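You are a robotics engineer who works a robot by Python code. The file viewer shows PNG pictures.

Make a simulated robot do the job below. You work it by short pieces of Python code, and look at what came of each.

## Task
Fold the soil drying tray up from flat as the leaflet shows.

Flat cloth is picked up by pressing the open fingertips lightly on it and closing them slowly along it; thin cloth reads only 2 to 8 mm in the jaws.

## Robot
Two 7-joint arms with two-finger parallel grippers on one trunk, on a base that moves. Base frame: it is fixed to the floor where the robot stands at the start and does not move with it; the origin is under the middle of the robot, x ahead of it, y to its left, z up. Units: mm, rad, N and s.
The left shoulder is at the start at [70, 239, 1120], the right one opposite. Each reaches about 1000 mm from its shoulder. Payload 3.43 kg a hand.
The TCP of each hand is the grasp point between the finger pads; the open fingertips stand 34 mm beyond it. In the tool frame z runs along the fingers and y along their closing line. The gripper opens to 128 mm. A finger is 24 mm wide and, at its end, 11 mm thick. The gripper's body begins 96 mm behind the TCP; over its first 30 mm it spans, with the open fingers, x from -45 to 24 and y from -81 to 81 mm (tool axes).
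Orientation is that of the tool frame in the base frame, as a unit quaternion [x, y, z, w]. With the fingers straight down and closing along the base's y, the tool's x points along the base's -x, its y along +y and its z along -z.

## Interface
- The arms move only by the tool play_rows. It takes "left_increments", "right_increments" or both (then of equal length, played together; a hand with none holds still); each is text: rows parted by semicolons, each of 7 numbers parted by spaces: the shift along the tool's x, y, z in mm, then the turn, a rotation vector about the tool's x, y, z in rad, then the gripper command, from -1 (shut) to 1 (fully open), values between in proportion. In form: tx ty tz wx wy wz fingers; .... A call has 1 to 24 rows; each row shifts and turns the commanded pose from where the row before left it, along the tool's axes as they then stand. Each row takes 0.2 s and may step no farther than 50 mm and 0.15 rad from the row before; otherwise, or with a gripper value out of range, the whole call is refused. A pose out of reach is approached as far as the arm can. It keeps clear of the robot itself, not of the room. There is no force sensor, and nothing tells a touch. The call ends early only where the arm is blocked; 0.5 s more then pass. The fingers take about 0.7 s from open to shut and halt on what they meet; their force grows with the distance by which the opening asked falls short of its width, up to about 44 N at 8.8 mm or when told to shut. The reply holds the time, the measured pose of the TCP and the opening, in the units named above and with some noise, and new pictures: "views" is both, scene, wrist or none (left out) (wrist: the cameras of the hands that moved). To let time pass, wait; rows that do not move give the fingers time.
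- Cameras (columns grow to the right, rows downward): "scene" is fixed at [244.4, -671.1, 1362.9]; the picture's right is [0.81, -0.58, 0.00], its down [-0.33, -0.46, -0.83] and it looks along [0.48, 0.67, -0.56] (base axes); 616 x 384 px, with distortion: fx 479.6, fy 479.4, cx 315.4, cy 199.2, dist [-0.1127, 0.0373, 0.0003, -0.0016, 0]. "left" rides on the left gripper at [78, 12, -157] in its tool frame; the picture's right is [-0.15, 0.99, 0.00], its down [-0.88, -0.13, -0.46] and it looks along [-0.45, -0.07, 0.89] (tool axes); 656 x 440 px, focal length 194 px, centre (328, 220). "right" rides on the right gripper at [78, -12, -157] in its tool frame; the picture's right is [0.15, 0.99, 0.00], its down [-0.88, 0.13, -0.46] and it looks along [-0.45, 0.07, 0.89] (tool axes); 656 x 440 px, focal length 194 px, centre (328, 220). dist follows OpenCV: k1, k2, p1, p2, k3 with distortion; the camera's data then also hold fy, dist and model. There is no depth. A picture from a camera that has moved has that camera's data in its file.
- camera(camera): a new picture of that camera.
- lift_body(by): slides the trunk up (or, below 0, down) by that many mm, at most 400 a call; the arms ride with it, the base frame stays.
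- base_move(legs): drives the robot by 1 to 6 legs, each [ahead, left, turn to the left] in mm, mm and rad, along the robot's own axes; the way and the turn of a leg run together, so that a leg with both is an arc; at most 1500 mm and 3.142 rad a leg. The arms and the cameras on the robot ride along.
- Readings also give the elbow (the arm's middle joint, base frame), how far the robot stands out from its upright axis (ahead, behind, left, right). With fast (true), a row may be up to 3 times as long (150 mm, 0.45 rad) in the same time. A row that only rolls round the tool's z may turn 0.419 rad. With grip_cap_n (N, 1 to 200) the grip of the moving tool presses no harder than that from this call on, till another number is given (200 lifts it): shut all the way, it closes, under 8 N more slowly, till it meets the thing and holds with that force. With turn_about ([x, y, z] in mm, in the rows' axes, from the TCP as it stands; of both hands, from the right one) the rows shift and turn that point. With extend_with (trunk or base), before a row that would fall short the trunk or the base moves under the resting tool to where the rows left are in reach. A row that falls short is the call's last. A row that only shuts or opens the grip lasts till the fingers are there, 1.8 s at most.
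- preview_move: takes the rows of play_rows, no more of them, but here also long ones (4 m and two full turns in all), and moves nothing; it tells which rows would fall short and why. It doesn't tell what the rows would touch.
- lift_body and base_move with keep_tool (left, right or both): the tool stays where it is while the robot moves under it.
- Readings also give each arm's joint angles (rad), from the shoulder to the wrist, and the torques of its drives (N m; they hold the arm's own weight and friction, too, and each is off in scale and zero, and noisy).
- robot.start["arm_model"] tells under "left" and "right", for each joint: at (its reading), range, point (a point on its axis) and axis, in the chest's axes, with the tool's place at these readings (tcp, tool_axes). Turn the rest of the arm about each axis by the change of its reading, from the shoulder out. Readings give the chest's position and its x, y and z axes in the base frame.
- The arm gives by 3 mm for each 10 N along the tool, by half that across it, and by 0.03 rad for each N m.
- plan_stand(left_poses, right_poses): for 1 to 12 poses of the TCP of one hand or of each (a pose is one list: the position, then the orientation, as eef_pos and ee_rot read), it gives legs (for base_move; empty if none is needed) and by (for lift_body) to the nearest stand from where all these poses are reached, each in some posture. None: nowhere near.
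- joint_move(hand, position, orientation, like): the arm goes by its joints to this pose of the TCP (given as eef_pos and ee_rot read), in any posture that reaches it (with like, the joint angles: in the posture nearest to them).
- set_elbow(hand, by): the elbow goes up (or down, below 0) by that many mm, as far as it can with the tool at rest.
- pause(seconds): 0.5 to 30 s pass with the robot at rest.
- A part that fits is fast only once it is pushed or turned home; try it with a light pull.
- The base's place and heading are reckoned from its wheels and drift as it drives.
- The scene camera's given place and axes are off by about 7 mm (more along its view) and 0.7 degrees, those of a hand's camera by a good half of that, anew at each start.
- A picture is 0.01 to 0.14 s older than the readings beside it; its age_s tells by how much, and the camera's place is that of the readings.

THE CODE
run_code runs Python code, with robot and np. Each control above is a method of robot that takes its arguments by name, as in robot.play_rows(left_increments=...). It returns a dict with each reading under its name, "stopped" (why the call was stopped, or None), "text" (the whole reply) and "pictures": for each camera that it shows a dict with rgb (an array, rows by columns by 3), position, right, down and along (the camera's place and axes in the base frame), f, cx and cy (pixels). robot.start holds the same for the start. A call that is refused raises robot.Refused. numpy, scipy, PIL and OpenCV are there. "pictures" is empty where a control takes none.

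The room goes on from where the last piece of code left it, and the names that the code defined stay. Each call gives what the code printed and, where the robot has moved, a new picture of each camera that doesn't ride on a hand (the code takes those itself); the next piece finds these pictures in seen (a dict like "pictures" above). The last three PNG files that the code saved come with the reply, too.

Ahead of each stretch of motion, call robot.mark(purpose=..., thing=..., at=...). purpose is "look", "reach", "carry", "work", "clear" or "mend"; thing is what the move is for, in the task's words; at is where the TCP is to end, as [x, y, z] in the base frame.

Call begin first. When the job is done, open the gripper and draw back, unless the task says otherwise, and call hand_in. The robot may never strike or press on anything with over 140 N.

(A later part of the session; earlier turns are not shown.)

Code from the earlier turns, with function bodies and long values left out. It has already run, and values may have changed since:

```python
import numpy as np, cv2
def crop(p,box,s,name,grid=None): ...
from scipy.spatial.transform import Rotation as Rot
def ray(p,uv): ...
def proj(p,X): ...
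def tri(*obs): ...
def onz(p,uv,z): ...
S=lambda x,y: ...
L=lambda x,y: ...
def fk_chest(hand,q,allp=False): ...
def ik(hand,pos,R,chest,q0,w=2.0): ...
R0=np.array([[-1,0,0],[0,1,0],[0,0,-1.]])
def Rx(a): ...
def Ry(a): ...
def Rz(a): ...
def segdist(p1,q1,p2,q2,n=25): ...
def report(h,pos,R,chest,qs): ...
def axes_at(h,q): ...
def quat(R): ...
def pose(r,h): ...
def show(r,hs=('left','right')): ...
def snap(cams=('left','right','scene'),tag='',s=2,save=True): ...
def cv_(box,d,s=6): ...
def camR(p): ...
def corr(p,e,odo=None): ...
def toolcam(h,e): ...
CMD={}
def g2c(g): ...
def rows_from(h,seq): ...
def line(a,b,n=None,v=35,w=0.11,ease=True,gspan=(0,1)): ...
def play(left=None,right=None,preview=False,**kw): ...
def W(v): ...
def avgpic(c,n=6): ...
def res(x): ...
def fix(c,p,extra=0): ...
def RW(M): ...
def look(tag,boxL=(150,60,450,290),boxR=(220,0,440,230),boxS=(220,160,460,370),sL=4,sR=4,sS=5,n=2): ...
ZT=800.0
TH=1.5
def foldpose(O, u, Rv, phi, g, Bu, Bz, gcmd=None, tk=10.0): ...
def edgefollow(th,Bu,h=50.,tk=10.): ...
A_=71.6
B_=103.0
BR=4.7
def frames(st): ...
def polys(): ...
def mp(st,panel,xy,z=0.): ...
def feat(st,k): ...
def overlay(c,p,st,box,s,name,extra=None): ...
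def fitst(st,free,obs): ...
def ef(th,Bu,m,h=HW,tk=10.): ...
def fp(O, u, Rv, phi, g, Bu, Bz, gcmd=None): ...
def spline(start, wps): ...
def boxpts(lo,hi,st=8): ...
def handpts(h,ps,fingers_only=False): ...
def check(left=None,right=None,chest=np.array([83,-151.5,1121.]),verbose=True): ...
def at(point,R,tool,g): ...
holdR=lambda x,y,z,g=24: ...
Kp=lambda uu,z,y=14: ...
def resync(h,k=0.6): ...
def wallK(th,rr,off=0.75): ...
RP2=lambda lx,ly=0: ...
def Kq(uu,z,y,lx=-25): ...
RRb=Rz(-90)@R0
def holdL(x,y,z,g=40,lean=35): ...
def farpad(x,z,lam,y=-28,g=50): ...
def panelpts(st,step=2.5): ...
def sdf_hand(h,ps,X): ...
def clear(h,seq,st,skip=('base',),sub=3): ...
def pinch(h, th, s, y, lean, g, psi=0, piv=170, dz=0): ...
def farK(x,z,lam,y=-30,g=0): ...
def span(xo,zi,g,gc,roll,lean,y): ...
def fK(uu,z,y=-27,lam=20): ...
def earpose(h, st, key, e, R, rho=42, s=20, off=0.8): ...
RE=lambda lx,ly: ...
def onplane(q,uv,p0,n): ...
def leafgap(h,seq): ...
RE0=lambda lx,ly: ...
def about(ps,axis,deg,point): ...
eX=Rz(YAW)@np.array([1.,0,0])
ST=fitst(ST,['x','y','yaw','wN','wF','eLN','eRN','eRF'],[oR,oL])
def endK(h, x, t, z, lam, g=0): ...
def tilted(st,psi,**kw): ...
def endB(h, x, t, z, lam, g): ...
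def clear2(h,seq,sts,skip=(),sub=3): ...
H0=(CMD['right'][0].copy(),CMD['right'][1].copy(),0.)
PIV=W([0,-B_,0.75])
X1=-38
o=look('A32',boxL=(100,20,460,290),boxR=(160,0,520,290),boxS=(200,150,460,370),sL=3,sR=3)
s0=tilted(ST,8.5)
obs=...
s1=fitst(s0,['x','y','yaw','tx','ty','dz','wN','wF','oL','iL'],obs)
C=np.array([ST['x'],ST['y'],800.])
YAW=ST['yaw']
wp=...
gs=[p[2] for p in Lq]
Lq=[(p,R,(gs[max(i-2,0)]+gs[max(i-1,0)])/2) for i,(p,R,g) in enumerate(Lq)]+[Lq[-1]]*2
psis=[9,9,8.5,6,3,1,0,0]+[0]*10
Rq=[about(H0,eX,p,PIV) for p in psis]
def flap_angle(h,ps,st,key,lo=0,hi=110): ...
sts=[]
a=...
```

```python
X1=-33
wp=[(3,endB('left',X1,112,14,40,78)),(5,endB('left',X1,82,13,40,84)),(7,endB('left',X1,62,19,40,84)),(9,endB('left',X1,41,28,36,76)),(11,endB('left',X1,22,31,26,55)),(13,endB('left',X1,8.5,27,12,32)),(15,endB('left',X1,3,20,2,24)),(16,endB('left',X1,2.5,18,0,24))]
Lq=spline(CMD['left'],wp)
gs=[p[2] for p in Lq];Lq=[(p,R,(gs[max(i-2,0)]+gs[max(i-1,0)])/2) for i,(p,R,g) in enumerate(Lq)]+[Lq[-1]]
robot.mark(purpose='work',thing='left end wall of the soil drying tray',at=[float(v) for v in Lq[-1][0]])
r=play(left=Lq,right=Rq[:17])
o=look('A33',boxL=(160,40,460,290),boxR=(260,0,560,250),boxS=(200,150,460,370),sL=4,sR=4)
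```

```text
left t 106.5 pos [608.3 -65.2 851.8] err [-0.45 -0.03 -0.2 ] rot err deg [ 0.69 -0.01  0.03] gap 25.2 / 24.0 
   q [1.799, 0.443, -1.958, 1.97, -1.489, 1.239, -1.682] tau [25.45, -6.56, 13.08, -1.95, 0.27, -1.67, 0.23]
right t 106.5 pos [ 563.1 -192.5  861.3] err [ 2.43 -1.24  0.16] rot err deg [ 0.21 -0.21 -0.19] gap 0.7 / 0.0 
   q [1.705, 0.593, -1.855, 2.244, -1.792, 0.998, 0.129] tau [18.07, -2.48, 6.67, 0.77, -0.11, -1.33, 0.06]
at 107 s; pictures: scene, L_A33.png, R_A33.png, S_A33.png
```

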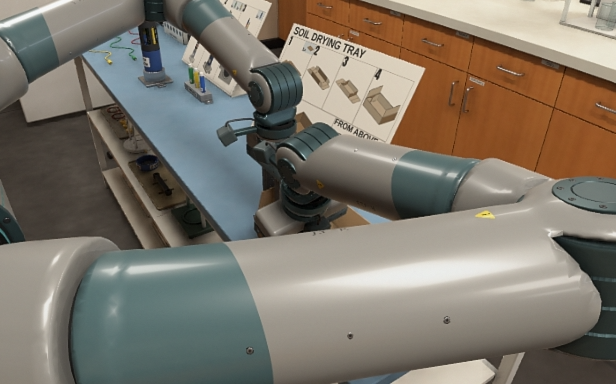

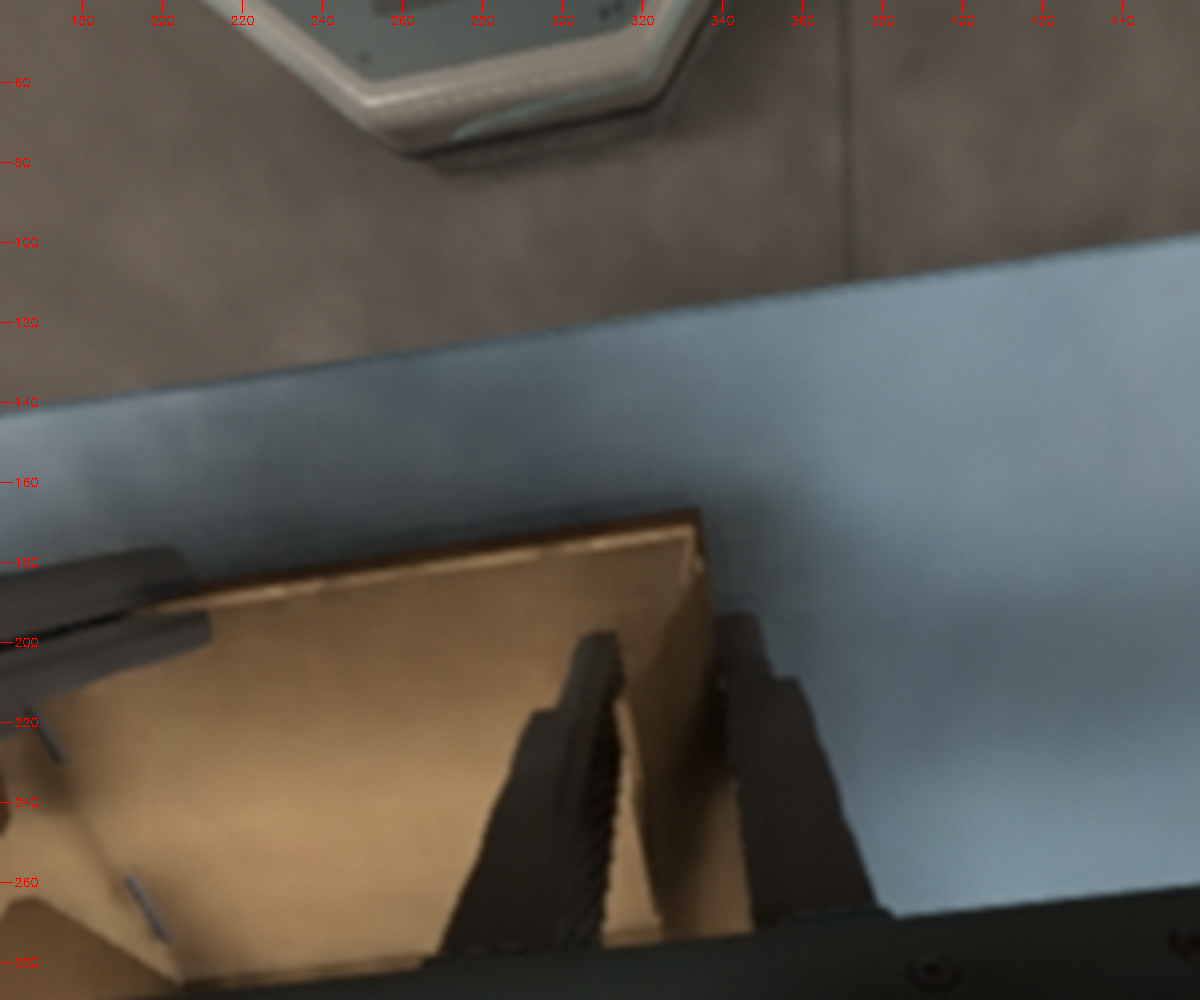

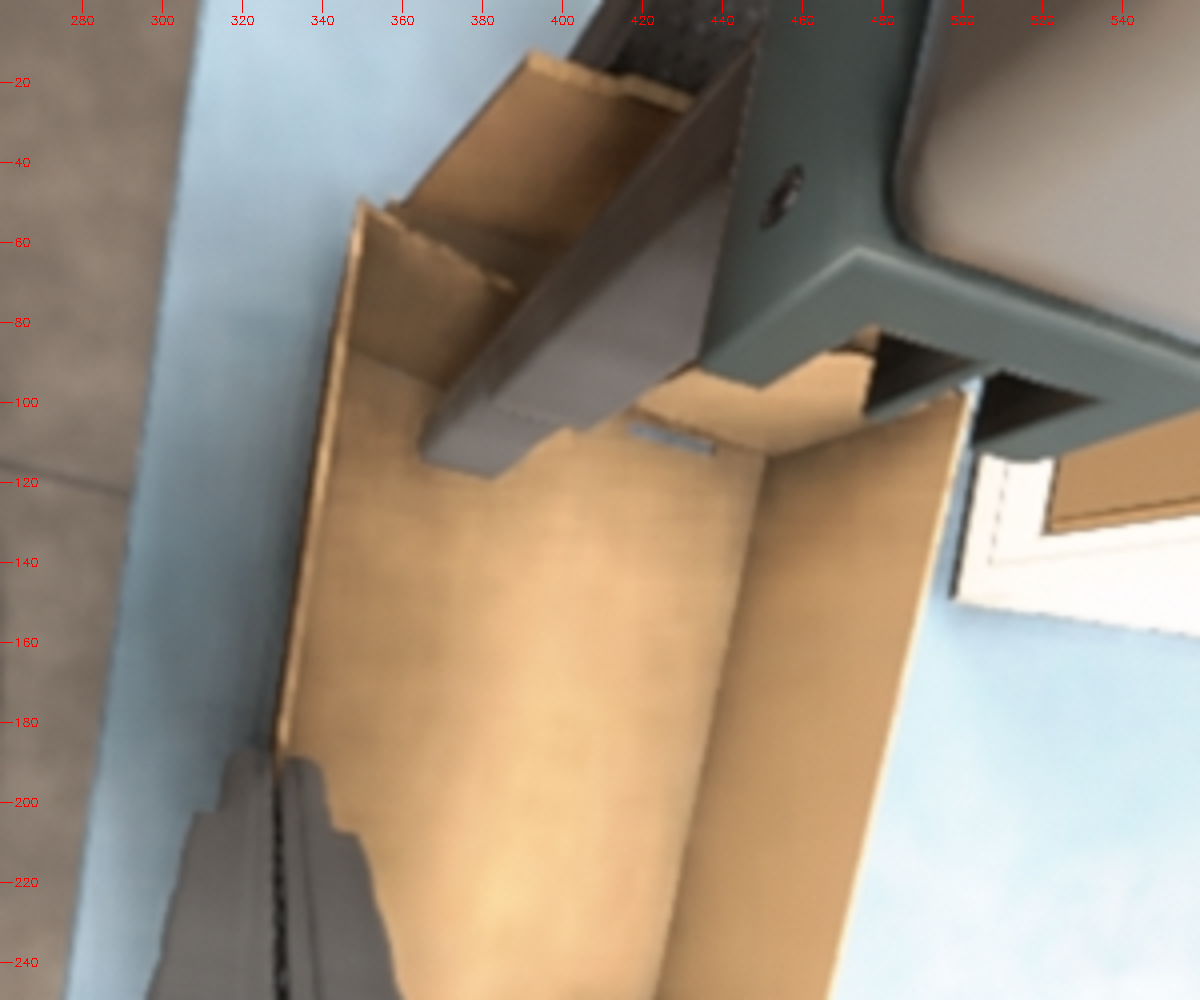

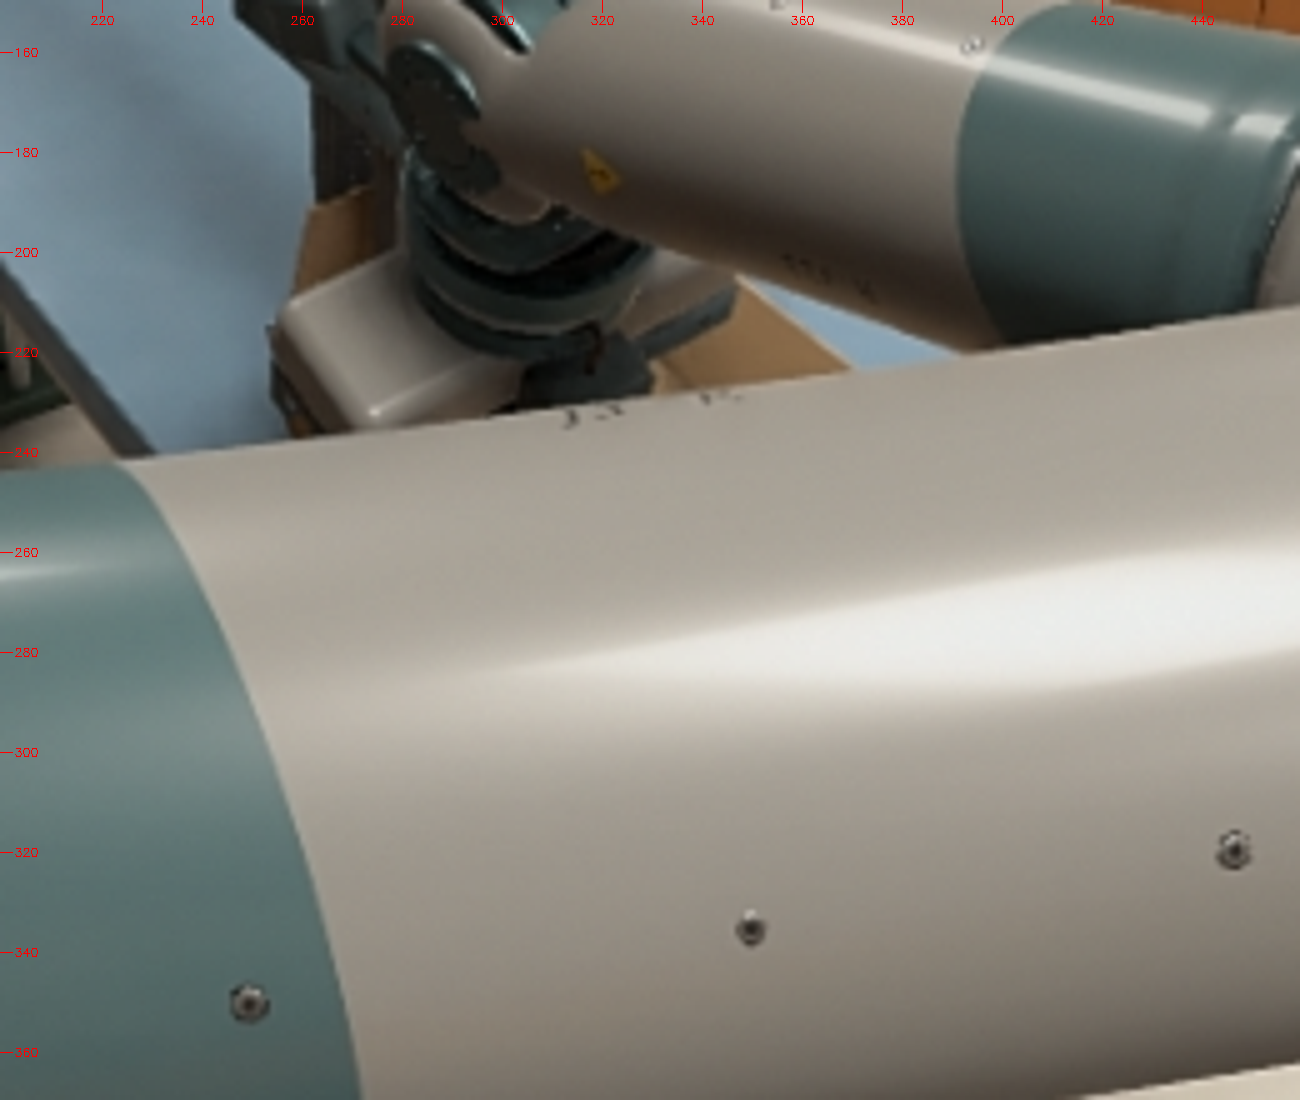

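```python
s0=dict(ST,oL=88,iL=2,eLN=89,eLF=89,oR=20)
obs=[('left',o['left'],cv_((160,40),{'bLN':(698,509),'wLN':(693,527),'sRN':(45,736),'sRF':(149,908),'bRF':(183,986)},4)),
     ('right',o['right'],cv_((260,0),{'sLF':(672,438),'bLF':(767,457),'wLN':(363,200),'wLF':(965,393),'iLN':(531,60),'oLN':(388,204)},4))]
s1=fitst(s0,['x','y','yaw','wN','wF','oL','iL'],obs)
s2=fitst(s0,['x','y','yaw','wN'],obs[:1])
s3=fitst(s0,['x','y','yaw','wF','oL','iL'],obs[1:])
p,R=pose(r,'left');print('B pad',Rz(-YAW)@(p+R@np.array([0,12.6,34])-C),Rz(-YAW)@(p+R@np.array([0,12.6,0])-C))
overlay('left',o['left'],s1,(280,150,380,280),8,'ovL.png')
overlay('right',o['right'],s1,(330,0,510,130),6,'ovR.png')
```

```text
{'x': 643.1, 'y': -159.5, 'yaw': -0.8, 'wN': 84.3, 'eRN': 78.0, 'eLN': 89.0, 'wF': 76.7, 'eRF': 79.2, 'eLF': 89.0, 'oL': 91.7, 'iL': 14.3, 'oR': 20.0} rms px 1.74 max 4.1
{'x': 644.6, 'y': -158.0, 'yaw': -0.8, 'wN': 82.4, 'eRN': 78.0, 'eLN': 89.0, 'wF': 76.0, 'eRF': 79.2, 'eLF': 89.0, 'oL': 88.0, 'iL': 2.0, 'oR': 20.0} rms px 1.56 max 2.9
{'x': 641.0, 'y': -160.9, 'yaw': -1.7, 'wN': 85.0, 'eRN': 78.0, 'eLN': 89.0, 'wF': 77.6, 'eRF': 79.2, 'eLF': 89.0, 'oL': 91.4, 'iL': 14.4, 'oR': 20.0} rms px 0.69 max 1.8
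B pad [-33.46 106.47  17.95] [-33.46 106.06  51.95]
at 107 s; pictures: ovL.png, ovR.png
```

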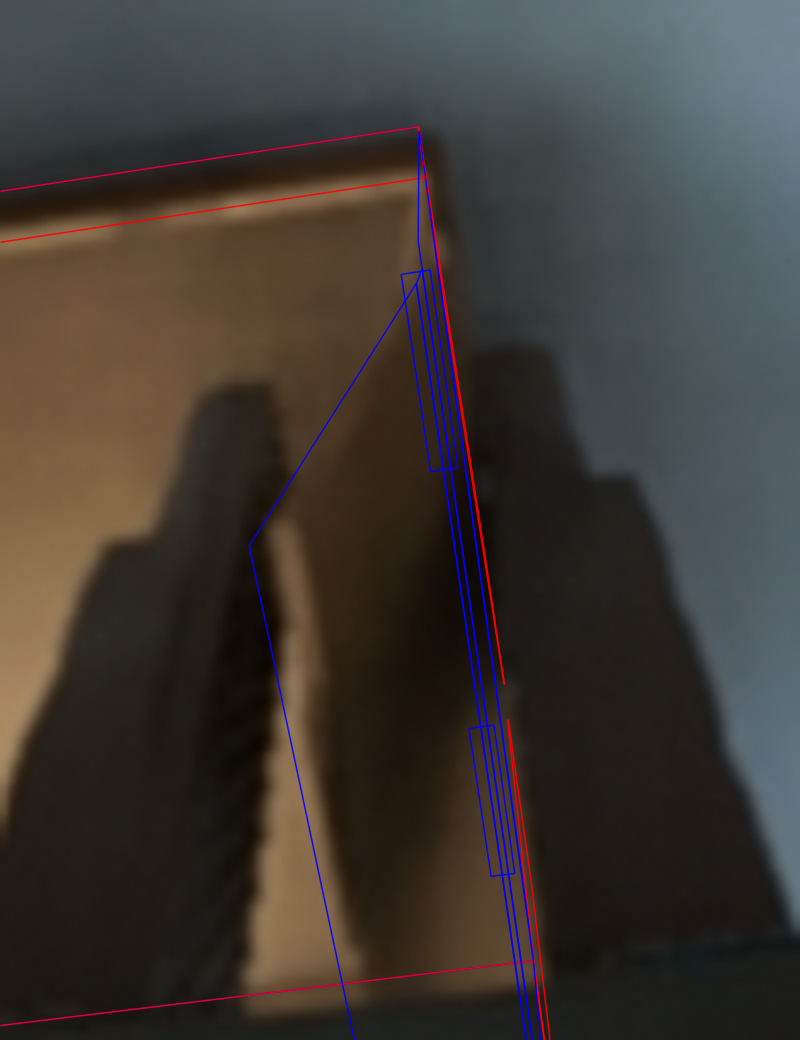

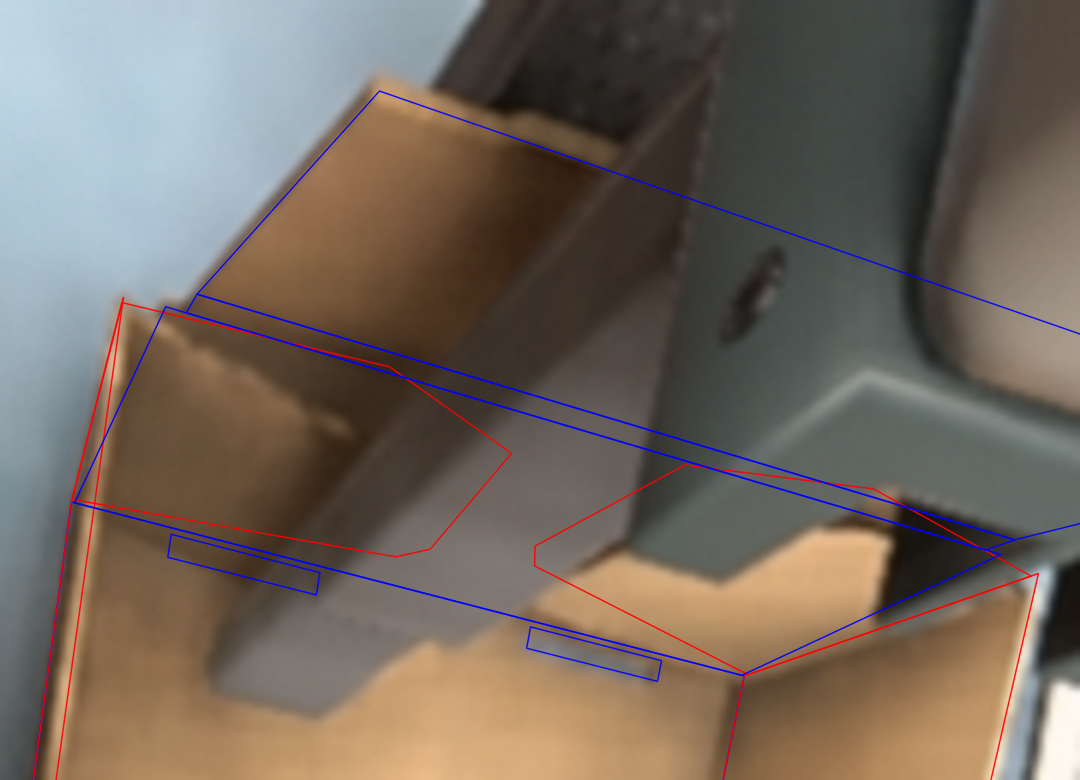

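```python
crop(o['right'],(335,30,425,130),11,'z1.png',10)
crop(o['right'],(400,70,510,130),10,'z2.png',10)
s4=dict(s3)
for e in (90,100,110):
    s4.update(eLN=e,eLF=e)
    q=fix('right',o['right'])
    print(e,{k:proj(q,[feat(s4,k)])[0].round(1).tolist() for k in ('cLN','eLN','dLN','cLF','dLF')})
crop(o['left'],(290,155,370,285),8,'z3.png',10)
```

```text
90 {'cLN': [393.8, 63.0], 'eLN': [413.6, 78.2], 'dLN': [399.9, 93.7], 'cLF': [472.6, 84.0], 'dLF': [416.8, 93.4]}
100 {'cLN': [391.6, 71.3], 'eLN': [410.2, 90.7], 'dLN': [397.1, 104.4], 'cLF': [471.3, 92.1], 'dLF': [415.3, 104.9]}
110 {'cLN': [388.2, 79.1], 'eLN': [405.0, 102.2], 'dLN': [392.6, 114.3], 'cLF': [470.8, 100.4], 'dLF': [415.2, 116.4]}
at 107 s; pictures: z1.png, z2.png, z3.png
```

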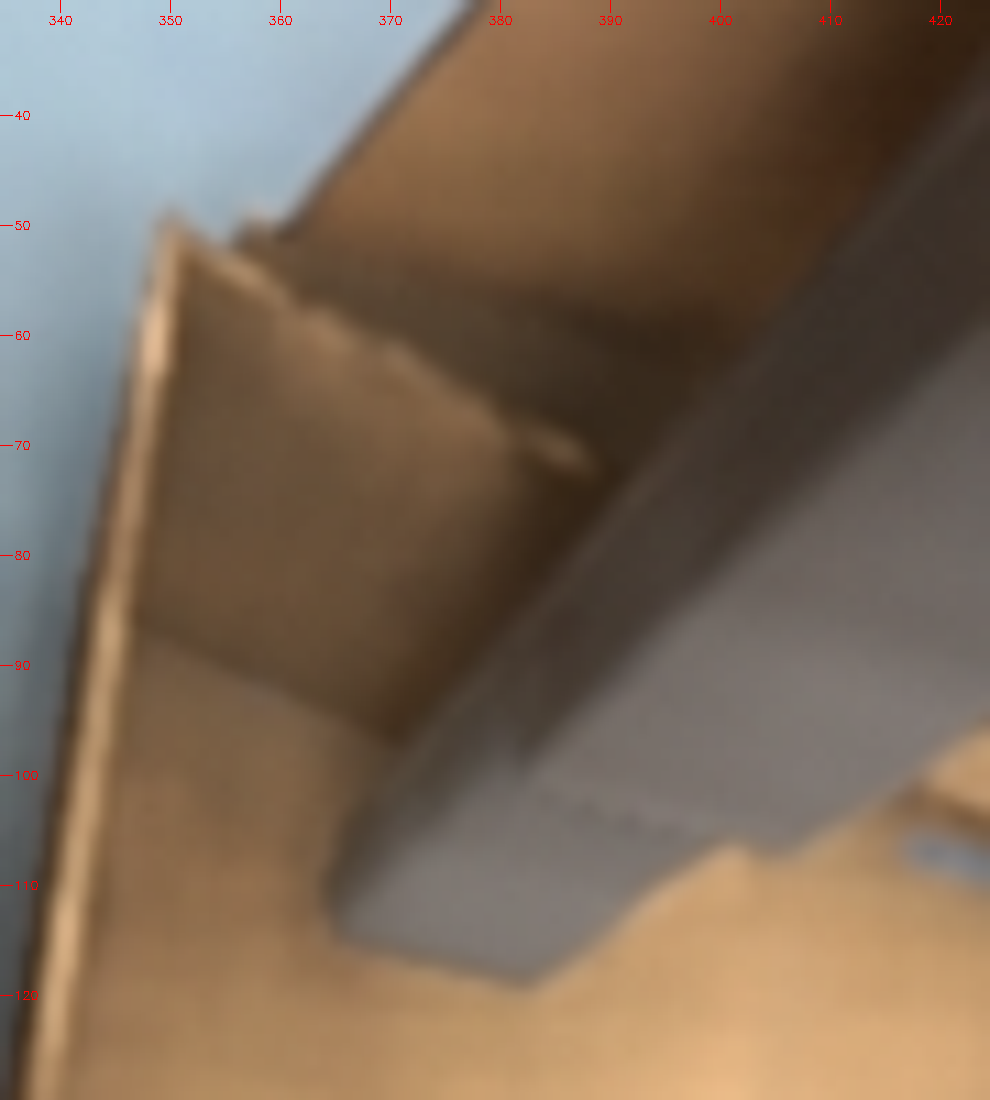

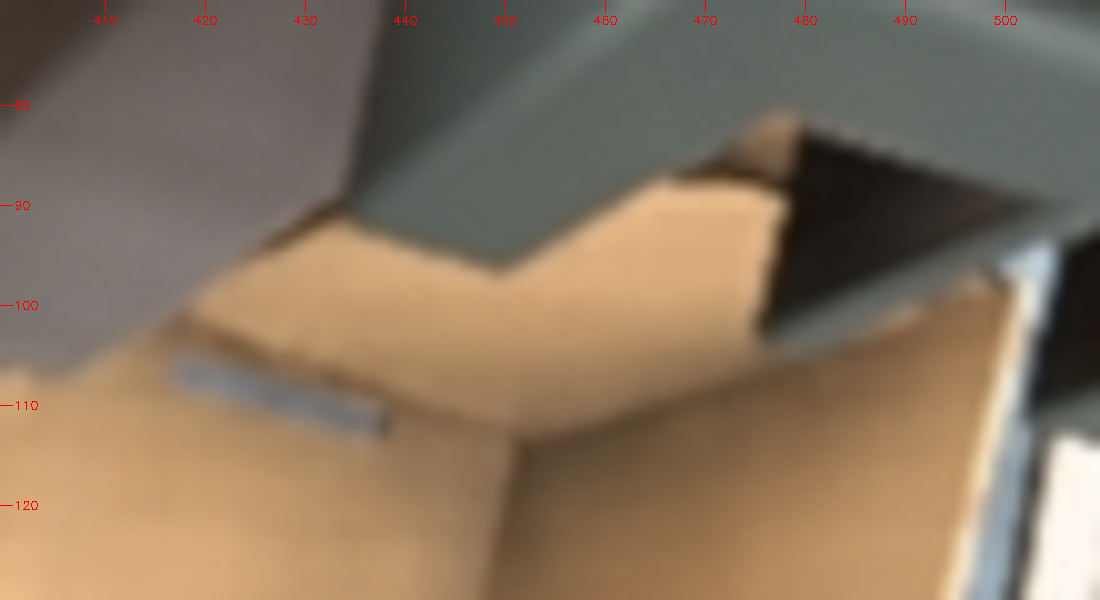

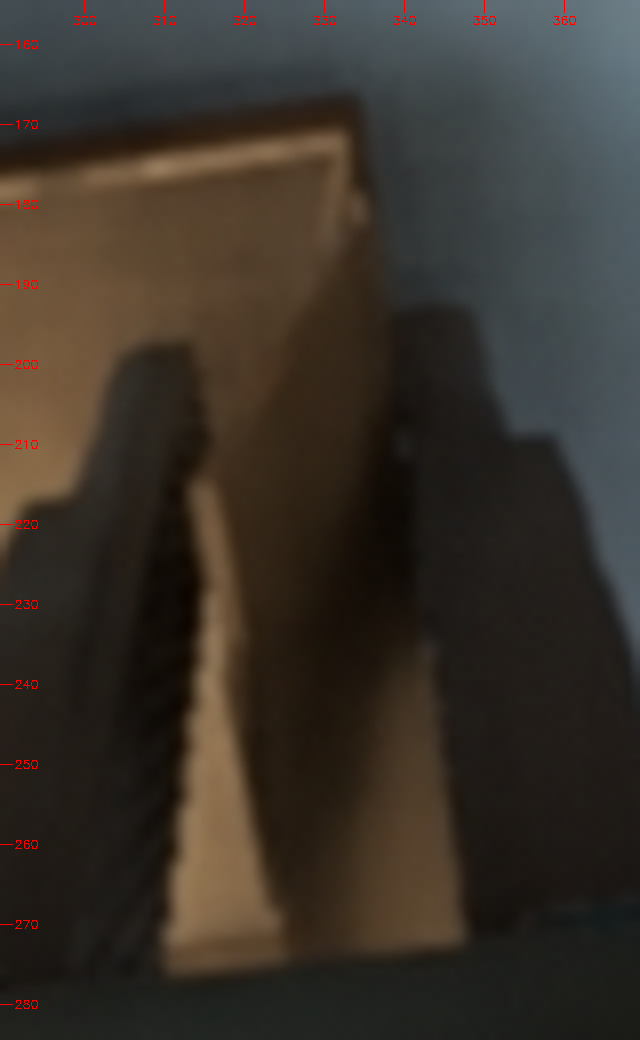

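```python
BE=104.4;HE=51.6;HI=50.1
def frames(st):
    T0=np.eye(4);T0[:3,:3]=Rz(st['yaw'])@Ry(st.get('ty',0))@Rx(st.get('tx',0));T0[:3,3]=[st['x'],st['y'],ZT+TH/2+st.get('dz',0)]
    def H(R,t):
        T=np.eye(4);T[:3,:3]=R;T[:3,3]=t;return T
    F={'base':T0}
    for w,sx in (('N',-1),('F',1)):
        F['w'+w]=T0@H(Ry(-sx*st.get('w'+w,0)),[sx*A_,0,0])
        for e,sy in (('R',-1),('L',1)):
            F['e'+e+w]=F['w'+w]@H(Rx(sy*st.get('e'+e+w,0)),[0,sy*B_,0])
    for e,sy in (('R',-1),('L',1)):
        F['o'+e]=T0@H(Rx(sy*st.get('o'+e,0)),[0,sy*BE,0])
        i=st.get('i'+e,0);b=st.get('b'+e,i/2)
        F['b'+e]=F['o'+e]@H(Rx(sy*b),[0,sy*HE,0])
        F['i'+e]=F['b'+e]@H(Rx(sy*(i-b)),[0,sy*BR,0])
    return F
def endK(h,x,t,z,lam,g=0):
    sy=1 if h=='left' else -1
    return at(W([x,sy*(BE+t),z]),RW(Rx(-sy*lam)@R0),(0,-sy*(g/2+10.5),34),g)
def endB(h,x,t,z,lam,g):
    sy=1 if h=='left' else -1
    return at(W([x,sy*(BE+t),z]),RW(Rx(-sy*lam)@R0),(0,sy*g/2,34),g)
ST.update(x=642.3,y=-157.8,yaw=-0.95,wN=84,wF=77,eLN=90,eLF=92,oL=90,iL=5,oR=23,iR=0)
C=np.array([ST['x'],ST['y'],800.]);YAW=ST['yaw']
L0=tuple(CMD['left'])
dy=RW(np.eye(3))[:,1]
Lp=lambda s,dz,g:(L0[0]+s*dy+[0,0,dz],L0[1],g)
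Lq=[Lp(6,0,24),Lp(11.5,0,24),Lp(11.5,0,12),Lp(11.5,0,0),Lp(11.5,0,0),Lp(11.5,-1.5,0)]
p,R=pose(r,'right');Hs=(CMD['right'][0],CMD['right'][1],0.)
Ho=(p+[0,0,0.5],Hs[1],18.)
tipR=lambda x,y,z,yaw,lam,g:at(W([x,y,z]),RW(Rx(lam)@Rz(yaw)@R0),(0,0,34),g)
print(np.abs(Rz(-90)@R0-RRb).max())
mv=spline(Ho,[(2,(Ho[0]+[-3.5,-14,32],Ho[1],18.)),(6,tipR(-58,-135,84,-66,26,18)),(10,tipR(-24,-208,72,-24,33,0)),(13,endK('right',-3,128,44,37)),(15,endK('right',0,126,22,38))])
mv=[(a,b,18. if i<6 else 0.) for i,(a,b,g) in enumerate(mv)]
Rq=[Hs]*5+[Ho]+mv
check(Lq,Rq)
clear('right',Rq,ST);leafgap('right',Rq)
play(left=Lq,right=Rq,preview=True)
q=np.array(r['right_joint angles']);ch=np.array(r['chest position'])
for ps in mv[::2]:
    q,e1,e2=ik('right',ps[0],ps[1],ch,q);print(q.round(2),round(e1,1),round(e2,3))
```

```text
0.0
1 gap hands 32 | L [609. -59. 852.] zmin 18.0 step 6 0.0 | R [ 561. -191.  861.] zmin 24.0 step 0 0.0
2 gap hands 34 | L [609. -54. 852.] zmin 18.0 step 5 0.0 | R [ 561. -191.  861.] zmin 24.0 step 0 0.0
3 gap hands 34 | L [609. -54. 852.] zmin 18.0 step 0 0.0 | R [ 561. -191.  861.] zmin 24.0 step 0 0.0
4 gap hands 34 | L [609. -54. 852.] zmin 18.0 step 0 0.0 | R [ 561. -191.  861.] zmin 24.0 step 0 0.0
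5 gap hands 34 | L [609. -54. 852.] zmin 18.0 step 0 0.0 | R [ 561. -191.  861.] zmin 24.0 step 0 0.0
6 gap hands 33 | L [609. -54. 851.] zmin 16.5 step 2 0.0 | R [ 563. -192.  862.] zmin 23.6 step 3 0.0
7 gap hands 47 | L [609. -54. 851.] zmin 16.5 step 0 0.0 | R [ 561. -198.  878.] zmin 39.5 step 17 0.0
8 gap hands 63 | L [609. -54. 851.] zmin 16.5 step 0 0.0 | R [ 560. -206.  894.] zmin 55.6 step 18 0.0
9 gap hands 77 | L [609. -54. 851.] zmin 16.5 step 0 0.0 | R [ 562. -224.  902.] zmin 63.4 step 19 0.038
10 gap hands 101 | L [609. -54. 851.] zmin 16.5 step 0 0.0 | R [ 567. -251.  908.] zmin 69.9 step 28 0.097
11 gap hands 129 | L [609. -54. 851.] zmin 16.5 step 0 0.0 | R [ 575. -281.  913.] zmin 74.2 step 31 0.128
12 gap hands 150 | L [609. -54. 851.] zmin 16.5 step 0 0.0 | R [ 582. -307.  915.] zmin 75.6 step 27 0.131
13 gap hands 172 | L [609. -54. 851.] zmin 16.5 step 0 0.0 | R [ 589. -328.  913.] zmin 75.9 step 23 0.153
14 gap hands 192 | L [609. -54. 851.] zmin 16.5 step 0 0.0 | R [ 598. -349.  910.] zmin 72.7 step 23 0.198
15 gap hands 210 | L [609. -54. 851.] zmin 16.5 step 0 0.0 | R [ 607. -368.  906.] zmin 68.5 step 21 0.21
16 gap hands 227 | L [609. -54. 851.] zmin 16.5 step 0 0.0 | R [ 615. -384.  901.] zmin 63.9 step 19 0.184
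17 gap hands 245 | L [609. -54. 851.] zmin 16.5 step 0 0.0 | R [ 623. -399.  891.] zmin 55.7 step 20 0.18
18 gap hands 263 | L [609. -54. 851.] zmin 16.5 step 0 0.0 | R [ 630. -413.  878.] zmin 43.5 step 21 0.168
19 gap hands 273 | L [609. -54. 851.] zmin 16.5 step 0 0.0 | R [ 635. -419.  865.] zmin 31.1 step 15 0.077
20 gap hands 276 | L [609. -54. 851.] zmin 16.5 step 0 0.0 | R [ 637. -418.  852.] zmin 17.9 step 13 0.011
21 gap hands 276 | L [609. -54. 851.] zmin 16.5 step 0 0.0 | R [ 638. -417.  842.] zmin 8.8 step 9 0.006
right 1:-3wN 2:-3wN 3:-3wN 4:-3wN 5:-3wN 6:1wN 7:8wN 8:9wN 9:13wN 10:17wN 11:22wN 12:33eRN 13:43eRN 14:33iR 15:27iR 16:26iR 17:28iR 18:27iR 19:28iR 20:29iR 21:32iR
leaflet gap [237, 237, 237, 237, 237, 228, 234, 243, 251, 263, 276, 289, 307, 316, 322, 328, 334, 339, 340, 336, 334]
every row is in reach
[ 1.73  0.61 -1.85  2.24 -1.74  1.01  0.09] 0.0 0.0
[ 1.77  0.69 -1.83  2.26 -1.64  1.01 -0.03] 0.0 0.0
[ 1.74  0.86 -1.78  2.2  -1.45  1.02 -0.55] 0.0 0.0
[ 1.69  0.97 -1.73  2.1  -1.3   1.07 -1.08] 0.0 0.0
[ 1.61  1.06 -1.67  2.02 -1.24  1.07 -1.66] 0.0 0.0
[ 1.52  1.11 -1.62  1.93 -1.17  1.07 -2.19] 0.0 0.0
[ 1.44  1.12 -1.59  1.85 -1.13  1.05 -2.57] 0.0 0.0
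[ 1.39  1.11 -1.6   1.82 -1.12  1.01 -2.61] 0.0 0.0
at 107 s; pictures: scene
```

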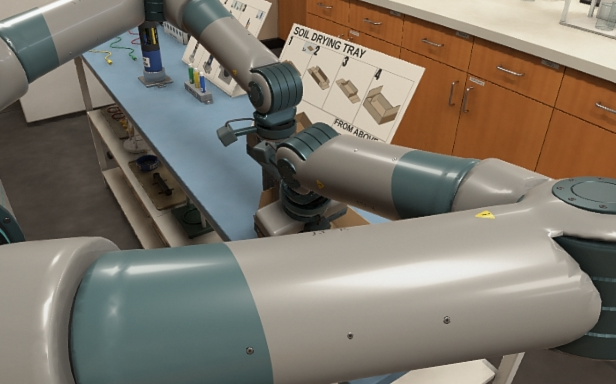

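```python
mv=spline(Ho,[(2,(Ho[0]+[-3.5,-14,32],Rz(4)@Ho[1],18.)),(6,tipR(-54,-125,82,-58,25,18)),(10,tipR(-26,-200,76,-29,31,0)),(14,endK('right',-3,128,46,37)),(16,endK('right',0,126,22,38))])
mv=[(a,b,18. if i<6 else 0.) for i,(a,b,g) in enumerate(mv)]
Rq=[Hs]*5+[Ho]+mv
mx=max(Rot.from_matrix(a[1]@b[1].T).magnitude() for a,b in zip(Rq[1:],Rq[:-1]));print('max turn',mx)
clear('right',Rq,dict(ST,oR=32))
if mx<0.149:
    robot.mark(purpose='reach',thing='right end wall of the soil drying tray (left hand holds the left end wall)',at=[float(v) for v in Rq[-1][0]])
    r=play(left=Lq,right=Rq)
    o=look('A34',boxL=(100,40,400,290),boxR=(260,60,560,290),boxS=(200,150,460,384),sL=4,sR=4)
else: check(Lq,Rq)
```

```text
max turn 0.16829161563688078
right 1:-3wN 2:-3wN 3:-3wN 4:-3wN 5:-3wN 6:1wN 7:8wN 8:8wN 9:12wN 10:16wN 11:20wN 12:28eRN 13:33iR 14:21iR 15:14iR 16:15iR 17:20iR 18:22iR 19:27iR 20:35iR 21:40iR 22:46iR
1 gap hands 32 | L [609. -59. 852.] zmin 18.0 step 6 0.0 | R [ 561. -191.  861.] zmin 24.0 step 0 0.0
2 gap hands 34 | L [609. -54. 852.] zmin 18.0 step 5 0.0 | R [ 561. -191.  861.] zmin 24.0 step 0 0.0
3 gap hands 34 | L [609. -54. 852.] zmin 18.0 step 0 0.0 | R [ 561. -191.  861.] zmin 24.0 step 0 0.0
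4 gap hands 34 | L [609. -54. 852.] zmin 18.0 step 0 0.0 | R [ 561. -191.  861.] zmin 24.0 step 0 0.0
5 gap hands 34 | L [609. -54. 852.] zmin 18.0 step 0 0.0 | R [ 561. -191.  861.] zmin 24.0 step 0 0.0
6 gap hands 33 | L [609. -54. 851.] zmin 16.5 step 2 0.0 | R [ 563. -192.  862.] zmin 23.6 step 3 0.0
7 gap hands 48 | L [609. -54. 851.] zmin 16.5 step 0 0.0 | R [ 561. -198.  878.] zmin 39.6 step 17 0.027
8 gap hands 65 | L [609. -54. 851.] zmin 16.5 step 0 0.0 | R [ 560. -206.  894.] zmin 55.6 step 18 0.043
9 gap hands 80 | L [609. -54. 851.] zmin 16.5 step 0 0.0 | R [ 562. -222.  901.] zmin 62.8 step 18 0.077
10 gap hands 99 | L [609. -54. 851.] zmin 16.5 step 0 0.0 | R [ 569. -246.  907.] zmin 68.5 step 25 0.117
11 gap hands 120 | L [609. -54. 851.] zmin 16.5 step 0 0.0 | R [ 578. -272.  911.] zmin 72.1 step 28 0.134
12 gap hands 139 | L [609. -54. 851.] zmin 16.5 step 0 0.0 | R [ 586. -296.  913.] zmin 73.2 step 25 0.128
13 gap hands 159 | L [609. -54. 851.] zmin 16.5 step 0 0.0 | R [ 593. -318.  912.] zmin 74.5 step 22 0.122
14 gap hands 179 | L [609. -54. 851.] zmin 16.5 step 0 0.0 | R [ 600. -339.  911.] zmin 72.9 step 22 0.13
15 gap hands 199 | L [609. -54. 851.] zmin 16.5 step 0 0.0 | R [ 606. -359.  908.] zmin 70.7 step 21 0.134
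16 gap hands 216 | L [609. -54. 851.] zmin 16.5 step 0 0.0 | R [ 613. -375.  905.] zmin 68.0 step 18 0.132
17 gap hands 233 | L [609. -54. 851.] zmin 16.5 step 0 0.0 | R [ 619. -390.  899.] zmin 63.0 step 17 0.152
18 gap hands 250 | L [609. -54. 851.] zmin 16.5 step 0 0.0 | R [ 626. -404.  890.] zmin 54.4 step 18 0.168
19 gap hands 265 | L [609. -54. 851.] zmin 16.5 step 0 0.0 | R [ 631. -415.  878.] zmin 44.0 step 17 0.137
20 gap hands 273 | L [609. -54. 851.] zmin 16.5 step 0 0.0 | R [ 635. -419.  867.] zmin 33.1 step 13 0.059
21 gap hands 276 | L [609. -54. 851.] zmin 16.5 step 0 0.0 | R [ 637. -418.  853.] zmin 19.1 step 14 0.011
22 gap hands 276 | L [609. -54. 851.] zmin 16.5 step 0 0.0 | R [ 638. -417.  842.] zmin 8.8 step 11 0.006
at 107 s; pictures: none, as the robot has not moved
```

```python
mv=spline(Ho,[(2,(Ho[0]+[-3.5,-14,32],Rz(4)@Ho[1],18.)),(6,tipR(-54,-125,84,-58,25,18)),(10,tipR(-26,-200,78,-28,31,0)),(14,(endK('right',-3,128,46,37)[0],RW(Rx(36)@Rz(-5)@R0),0.)),(16,endK('right',0,126,22,38))])
mv=[(a,b,18. if i<6 else 0.) for i,(a,b,g) in enumerate(mv)]
Rq=[Hs]*5+[Ho]+mv
mx=max(Rot.from_matrix(a[1]@b[1].T).magnitude() for a,b in zip(Rq[1:],Rq[:-1]));print('max turn',mx)
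clear('right',Rq,dict(ST,oR=32))
if mx<0.149:
    robot.mark(purpose='reach',thing='right end wall of the soil drying tray (left hand holds the left end wall)',at=[float(v) for v in Rq[-1][0]])
    r=play(left=Lq,right=Rq)
    o=look('A34',boxL=(100,40,400,290),boxR=(260,60,560,290),boxS=(200,150,460,384),sL=4,sR=4)
else: check(Lq,Rq)
```

```text
max turn 0.14009997522101567
right 1:-3wN 2:-3wN 3:-3wN 4:-3wN 5:-3wN 6:1wN 7:8wN 8:8wN 9:13wN 10:17wN 11:21wN 12:30eRN 13:35iR 14:23iR 15:16iR 16:17iR 17:21iR 18:23iR 19:27iR 20:34iR 21:40iR 22:46iR
left t 112.7 pos [610.  -55.3 850.7] err [ 1.05 -1.63  0.2 ] rot err deg [0.12 0.23 0.03] gap 2.6 / 0 
   q [1.81, 0.469, -1.969, 1.981, -1.482, 1.225, -1.705] tau [24.05, -4.51, 9.93, -1.64, -0.4, -0.33, 0.36]
right t 112.7 pos [ 639.4 -417.5  840.3] err [ 1.4  -0.13 -2.03] rot err deg [ 0.18  0.15 -0.21] gap 0.0 / 0.0 
   q [1.436, 1.115, -1.637, 1.836, -1.112, 0.991, -2.606] tau [17.17, 1.59, 8.58, 0.99, 0.3, -0.46, 0.19]
at 113 s; pictures: scene, L_A34.png, R_A34.png, S_A34.png
```

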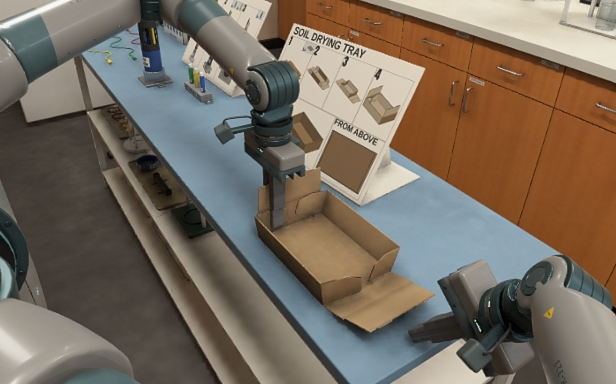

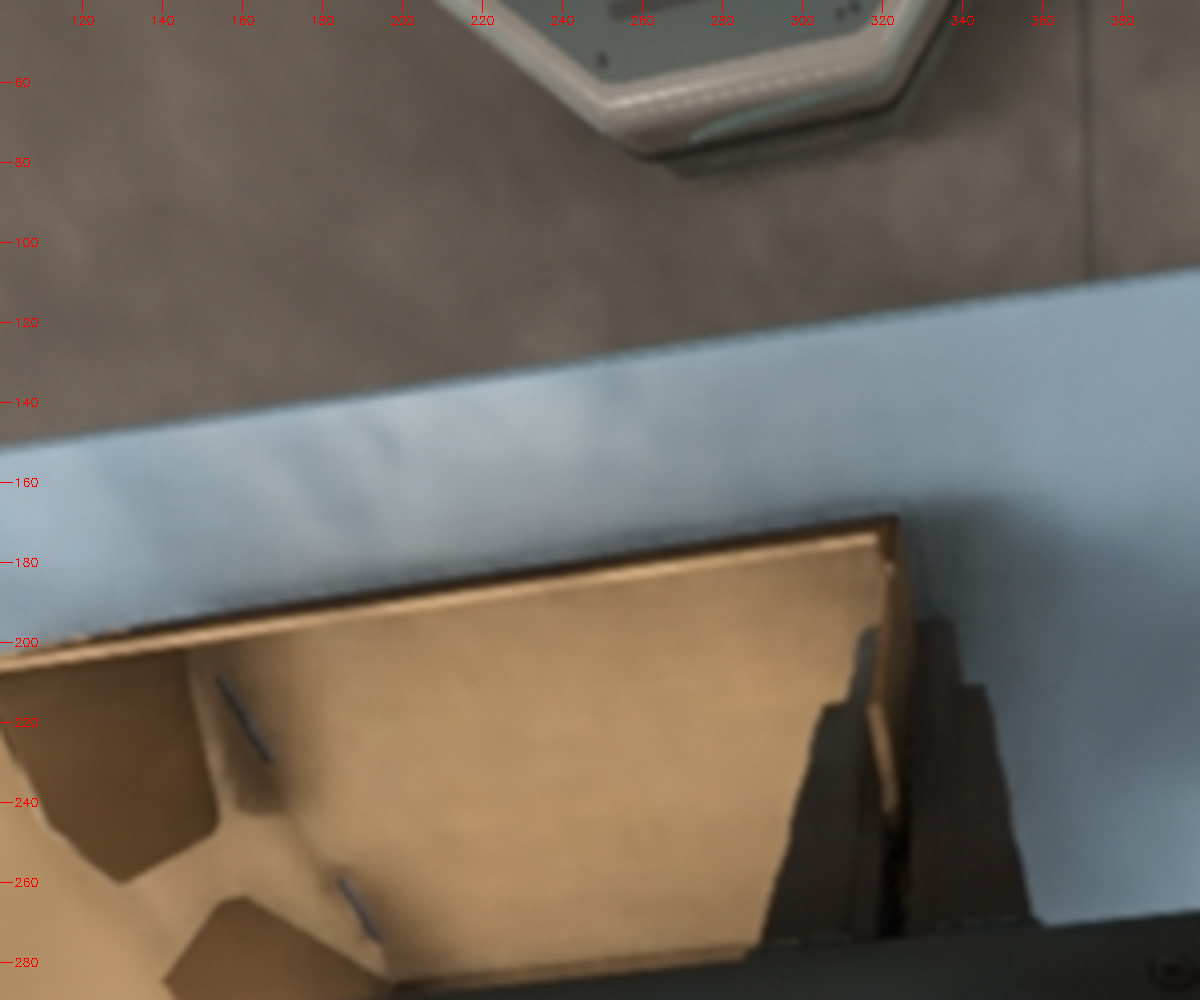

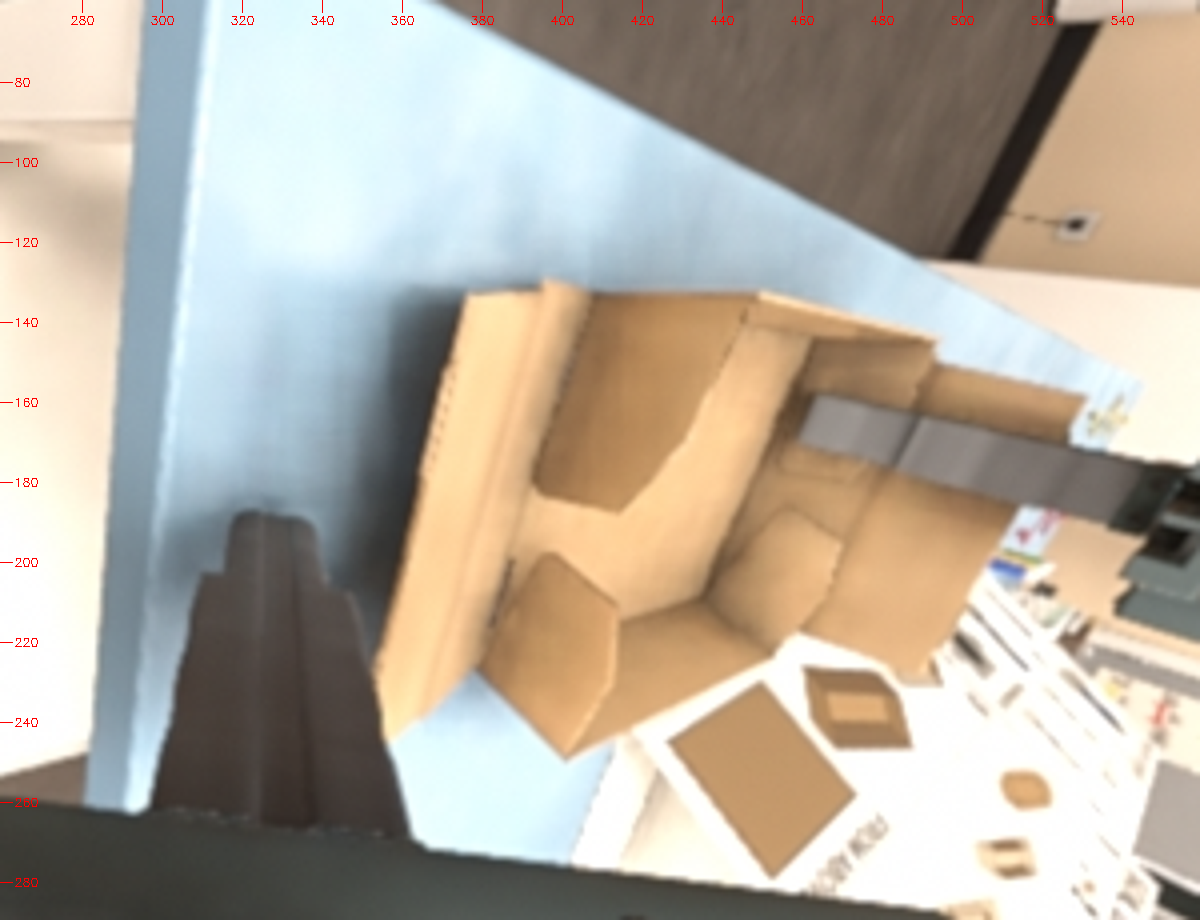

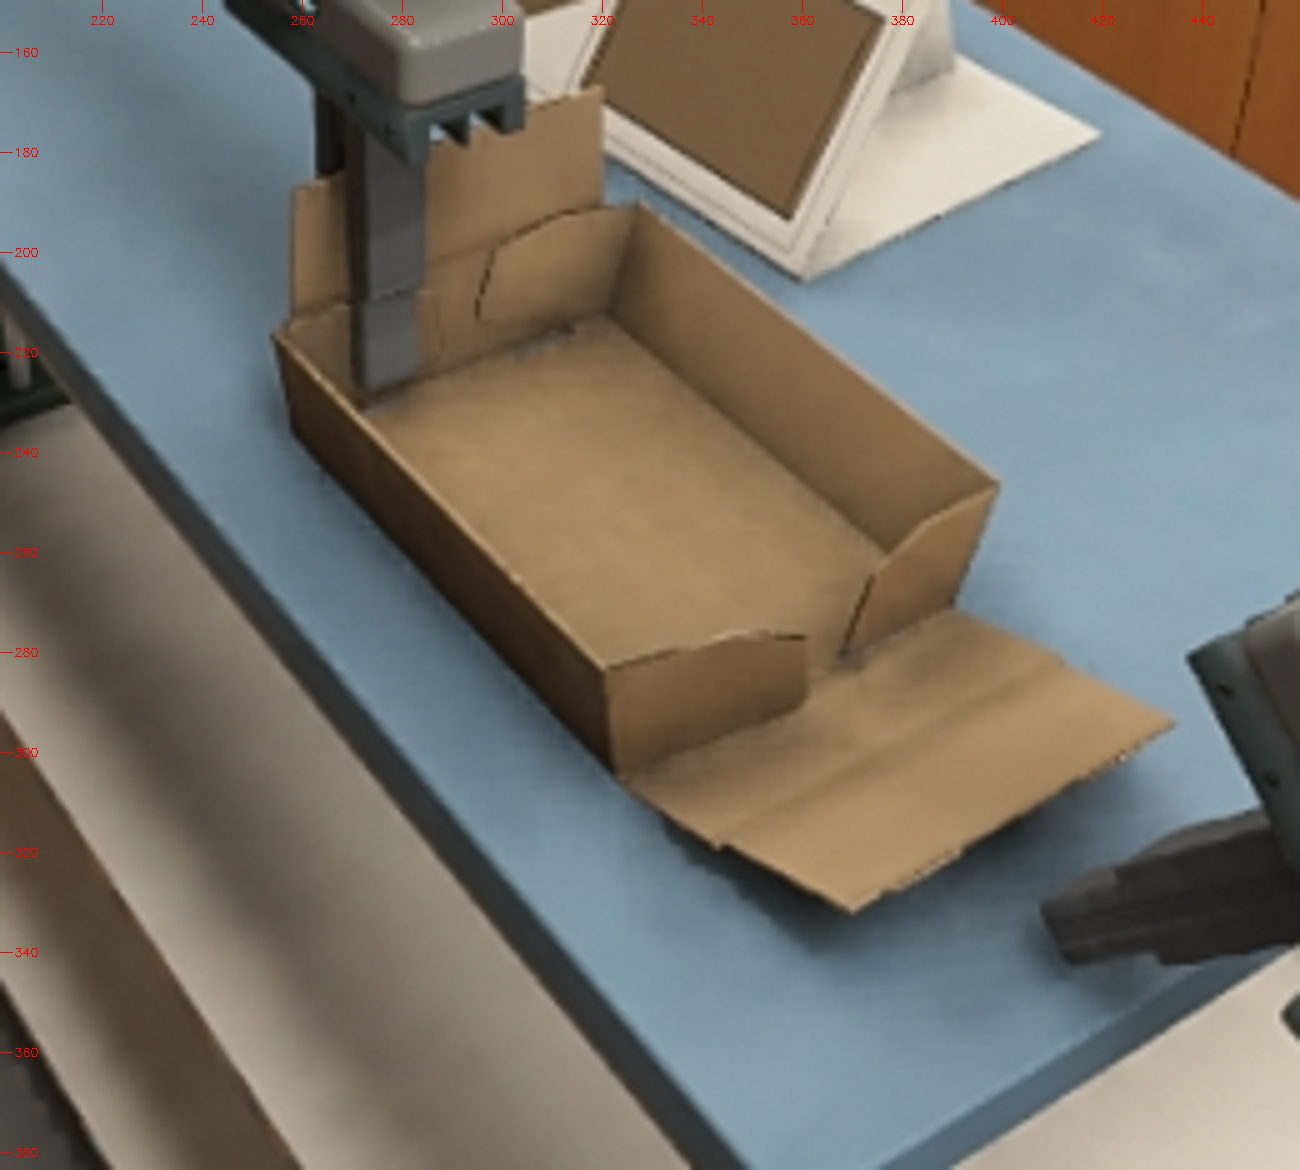

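```python
obs=[('scene',o['scene'],cv_((200,150),{'iRN':(851,910),'iRF':(1174,722),'oRN':(717,849),'oRF':(1064,658),'wRN':(606,670),'wRF':(998,485),'wLN':(276,336),'wLF':(639,203),'bLF':(609,313),'iLN':(296,188),'iLF':(601,88),'eRN':(806,637)},5)),
('right',o['right'],cv_((260,60),{'iRN':(469,295),'oRN':(545,280),'wRN':(762,293),'wRF':(567,758),'bRF':(478,665),'eRN':(620,511),'eRF':(617,610),'wLN':(936,342),'wLF':(775,655),'bLF':(707,595),'iLN':(1086,397)},4)),
('left',o['left'],cv_((100,40),{'sRN':(246,720),'sRF':(360,910),'bRF':(394,986),'eRN':(122,883),'eRF':(163,982),'wLN':(880,538)},4))]
s1=fitst(dict(ST,iL=0),['x','y','yaw','tx','ty','dz','wN','wF','oR','iR','eRN','eRF','oL'],obs)
s2=fitst(dict(s1,tx=0,ty=0,dz=0),['x','y','yaw','wN','wF','oR','iR','eRN','eRF'],obs[1:2])
s3=fitst(dict(s1,tx=0,ty=0,dz=0),['x','y','yaw','wN','wF','oR','iR'],obs[0:1])
for s in (s1,s2,s3): print([(k,(Rz(-YAW)@(feat(s,k)-C)).round(1).tolist()) for k in ('iRN','iRF','oRN')])
overlay('right',o['right'],s1,(340,120,540,260),6,'ovR.png')
overlay('scene',o['scene'],s1,(245,160,445,345),6,'ovS.png')
```

```text
{'x': 643.7, 'y': -160.8, 'yaw': -1.3, 'wN': 84.0, 'eRN': 77.2, 'eLN': 90.0, 'wF': 74.9, 'eRF': 79.1, 'eLF': 92.0, 'oL': 90.4, 'iL': 0.0, 'oR': 17.0, 'iR': 1.4, 'tx': -0.4, 'ty': 0.3, 'dz': -0.5} rms px 0.8 max 2.4
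{'x': 645.4, 'y': -157.2, 'yaw': -1.6, 'wN': 84.1, 'eRN': 77.4, 'eLN': 90.0, 'wF': 73.5, 'eRF': 77.6, 'eLF': 92.0, 'oL': 90.4, 'iL': 0.0, 'oR': 15.5, 'iR': 2.4, 'tx': 0.0, 'ty': 0.0, 'dz': 0.0} rms px 0.69 max 1.6
{'x': 643.5, 'y': -161.2, 'yaw': -1.1, 'wN': 83.8, 'eRN': 77.2, 'eLN': 90.0, 'wF': 75.8, 'eRF': 79.1, 'eLF': 92.0, 'oL': 90.4, 'iL': 0.0, 'oR': 17.5, 'iR': 2.1, 'tx': 0.0, 'ty': 0.0, 'dz': 0.0} rms px 0.33 max 0.7
[('iRN', [-64.7, -208.2, 34.3]), ('iRF', [65.7, -208.9, 33.7]), ('oRN', [-70.3, -156.3, 16.7])]
[('iRN', [-64.6, -204.8, 31.3]), ('iRF', [65.8, -206.4, 31.3]), ('oRN', [-69.8, -152.6, 14.6])]
[('iRN', [-64.3, -208.5, 34.6]), ('iRF', [66.1, -208.8, 34.6]), ('oRN', [-70.0, -156.8, 16.3])]
at 113 s; pictures: ovR.png, ovS.png
```

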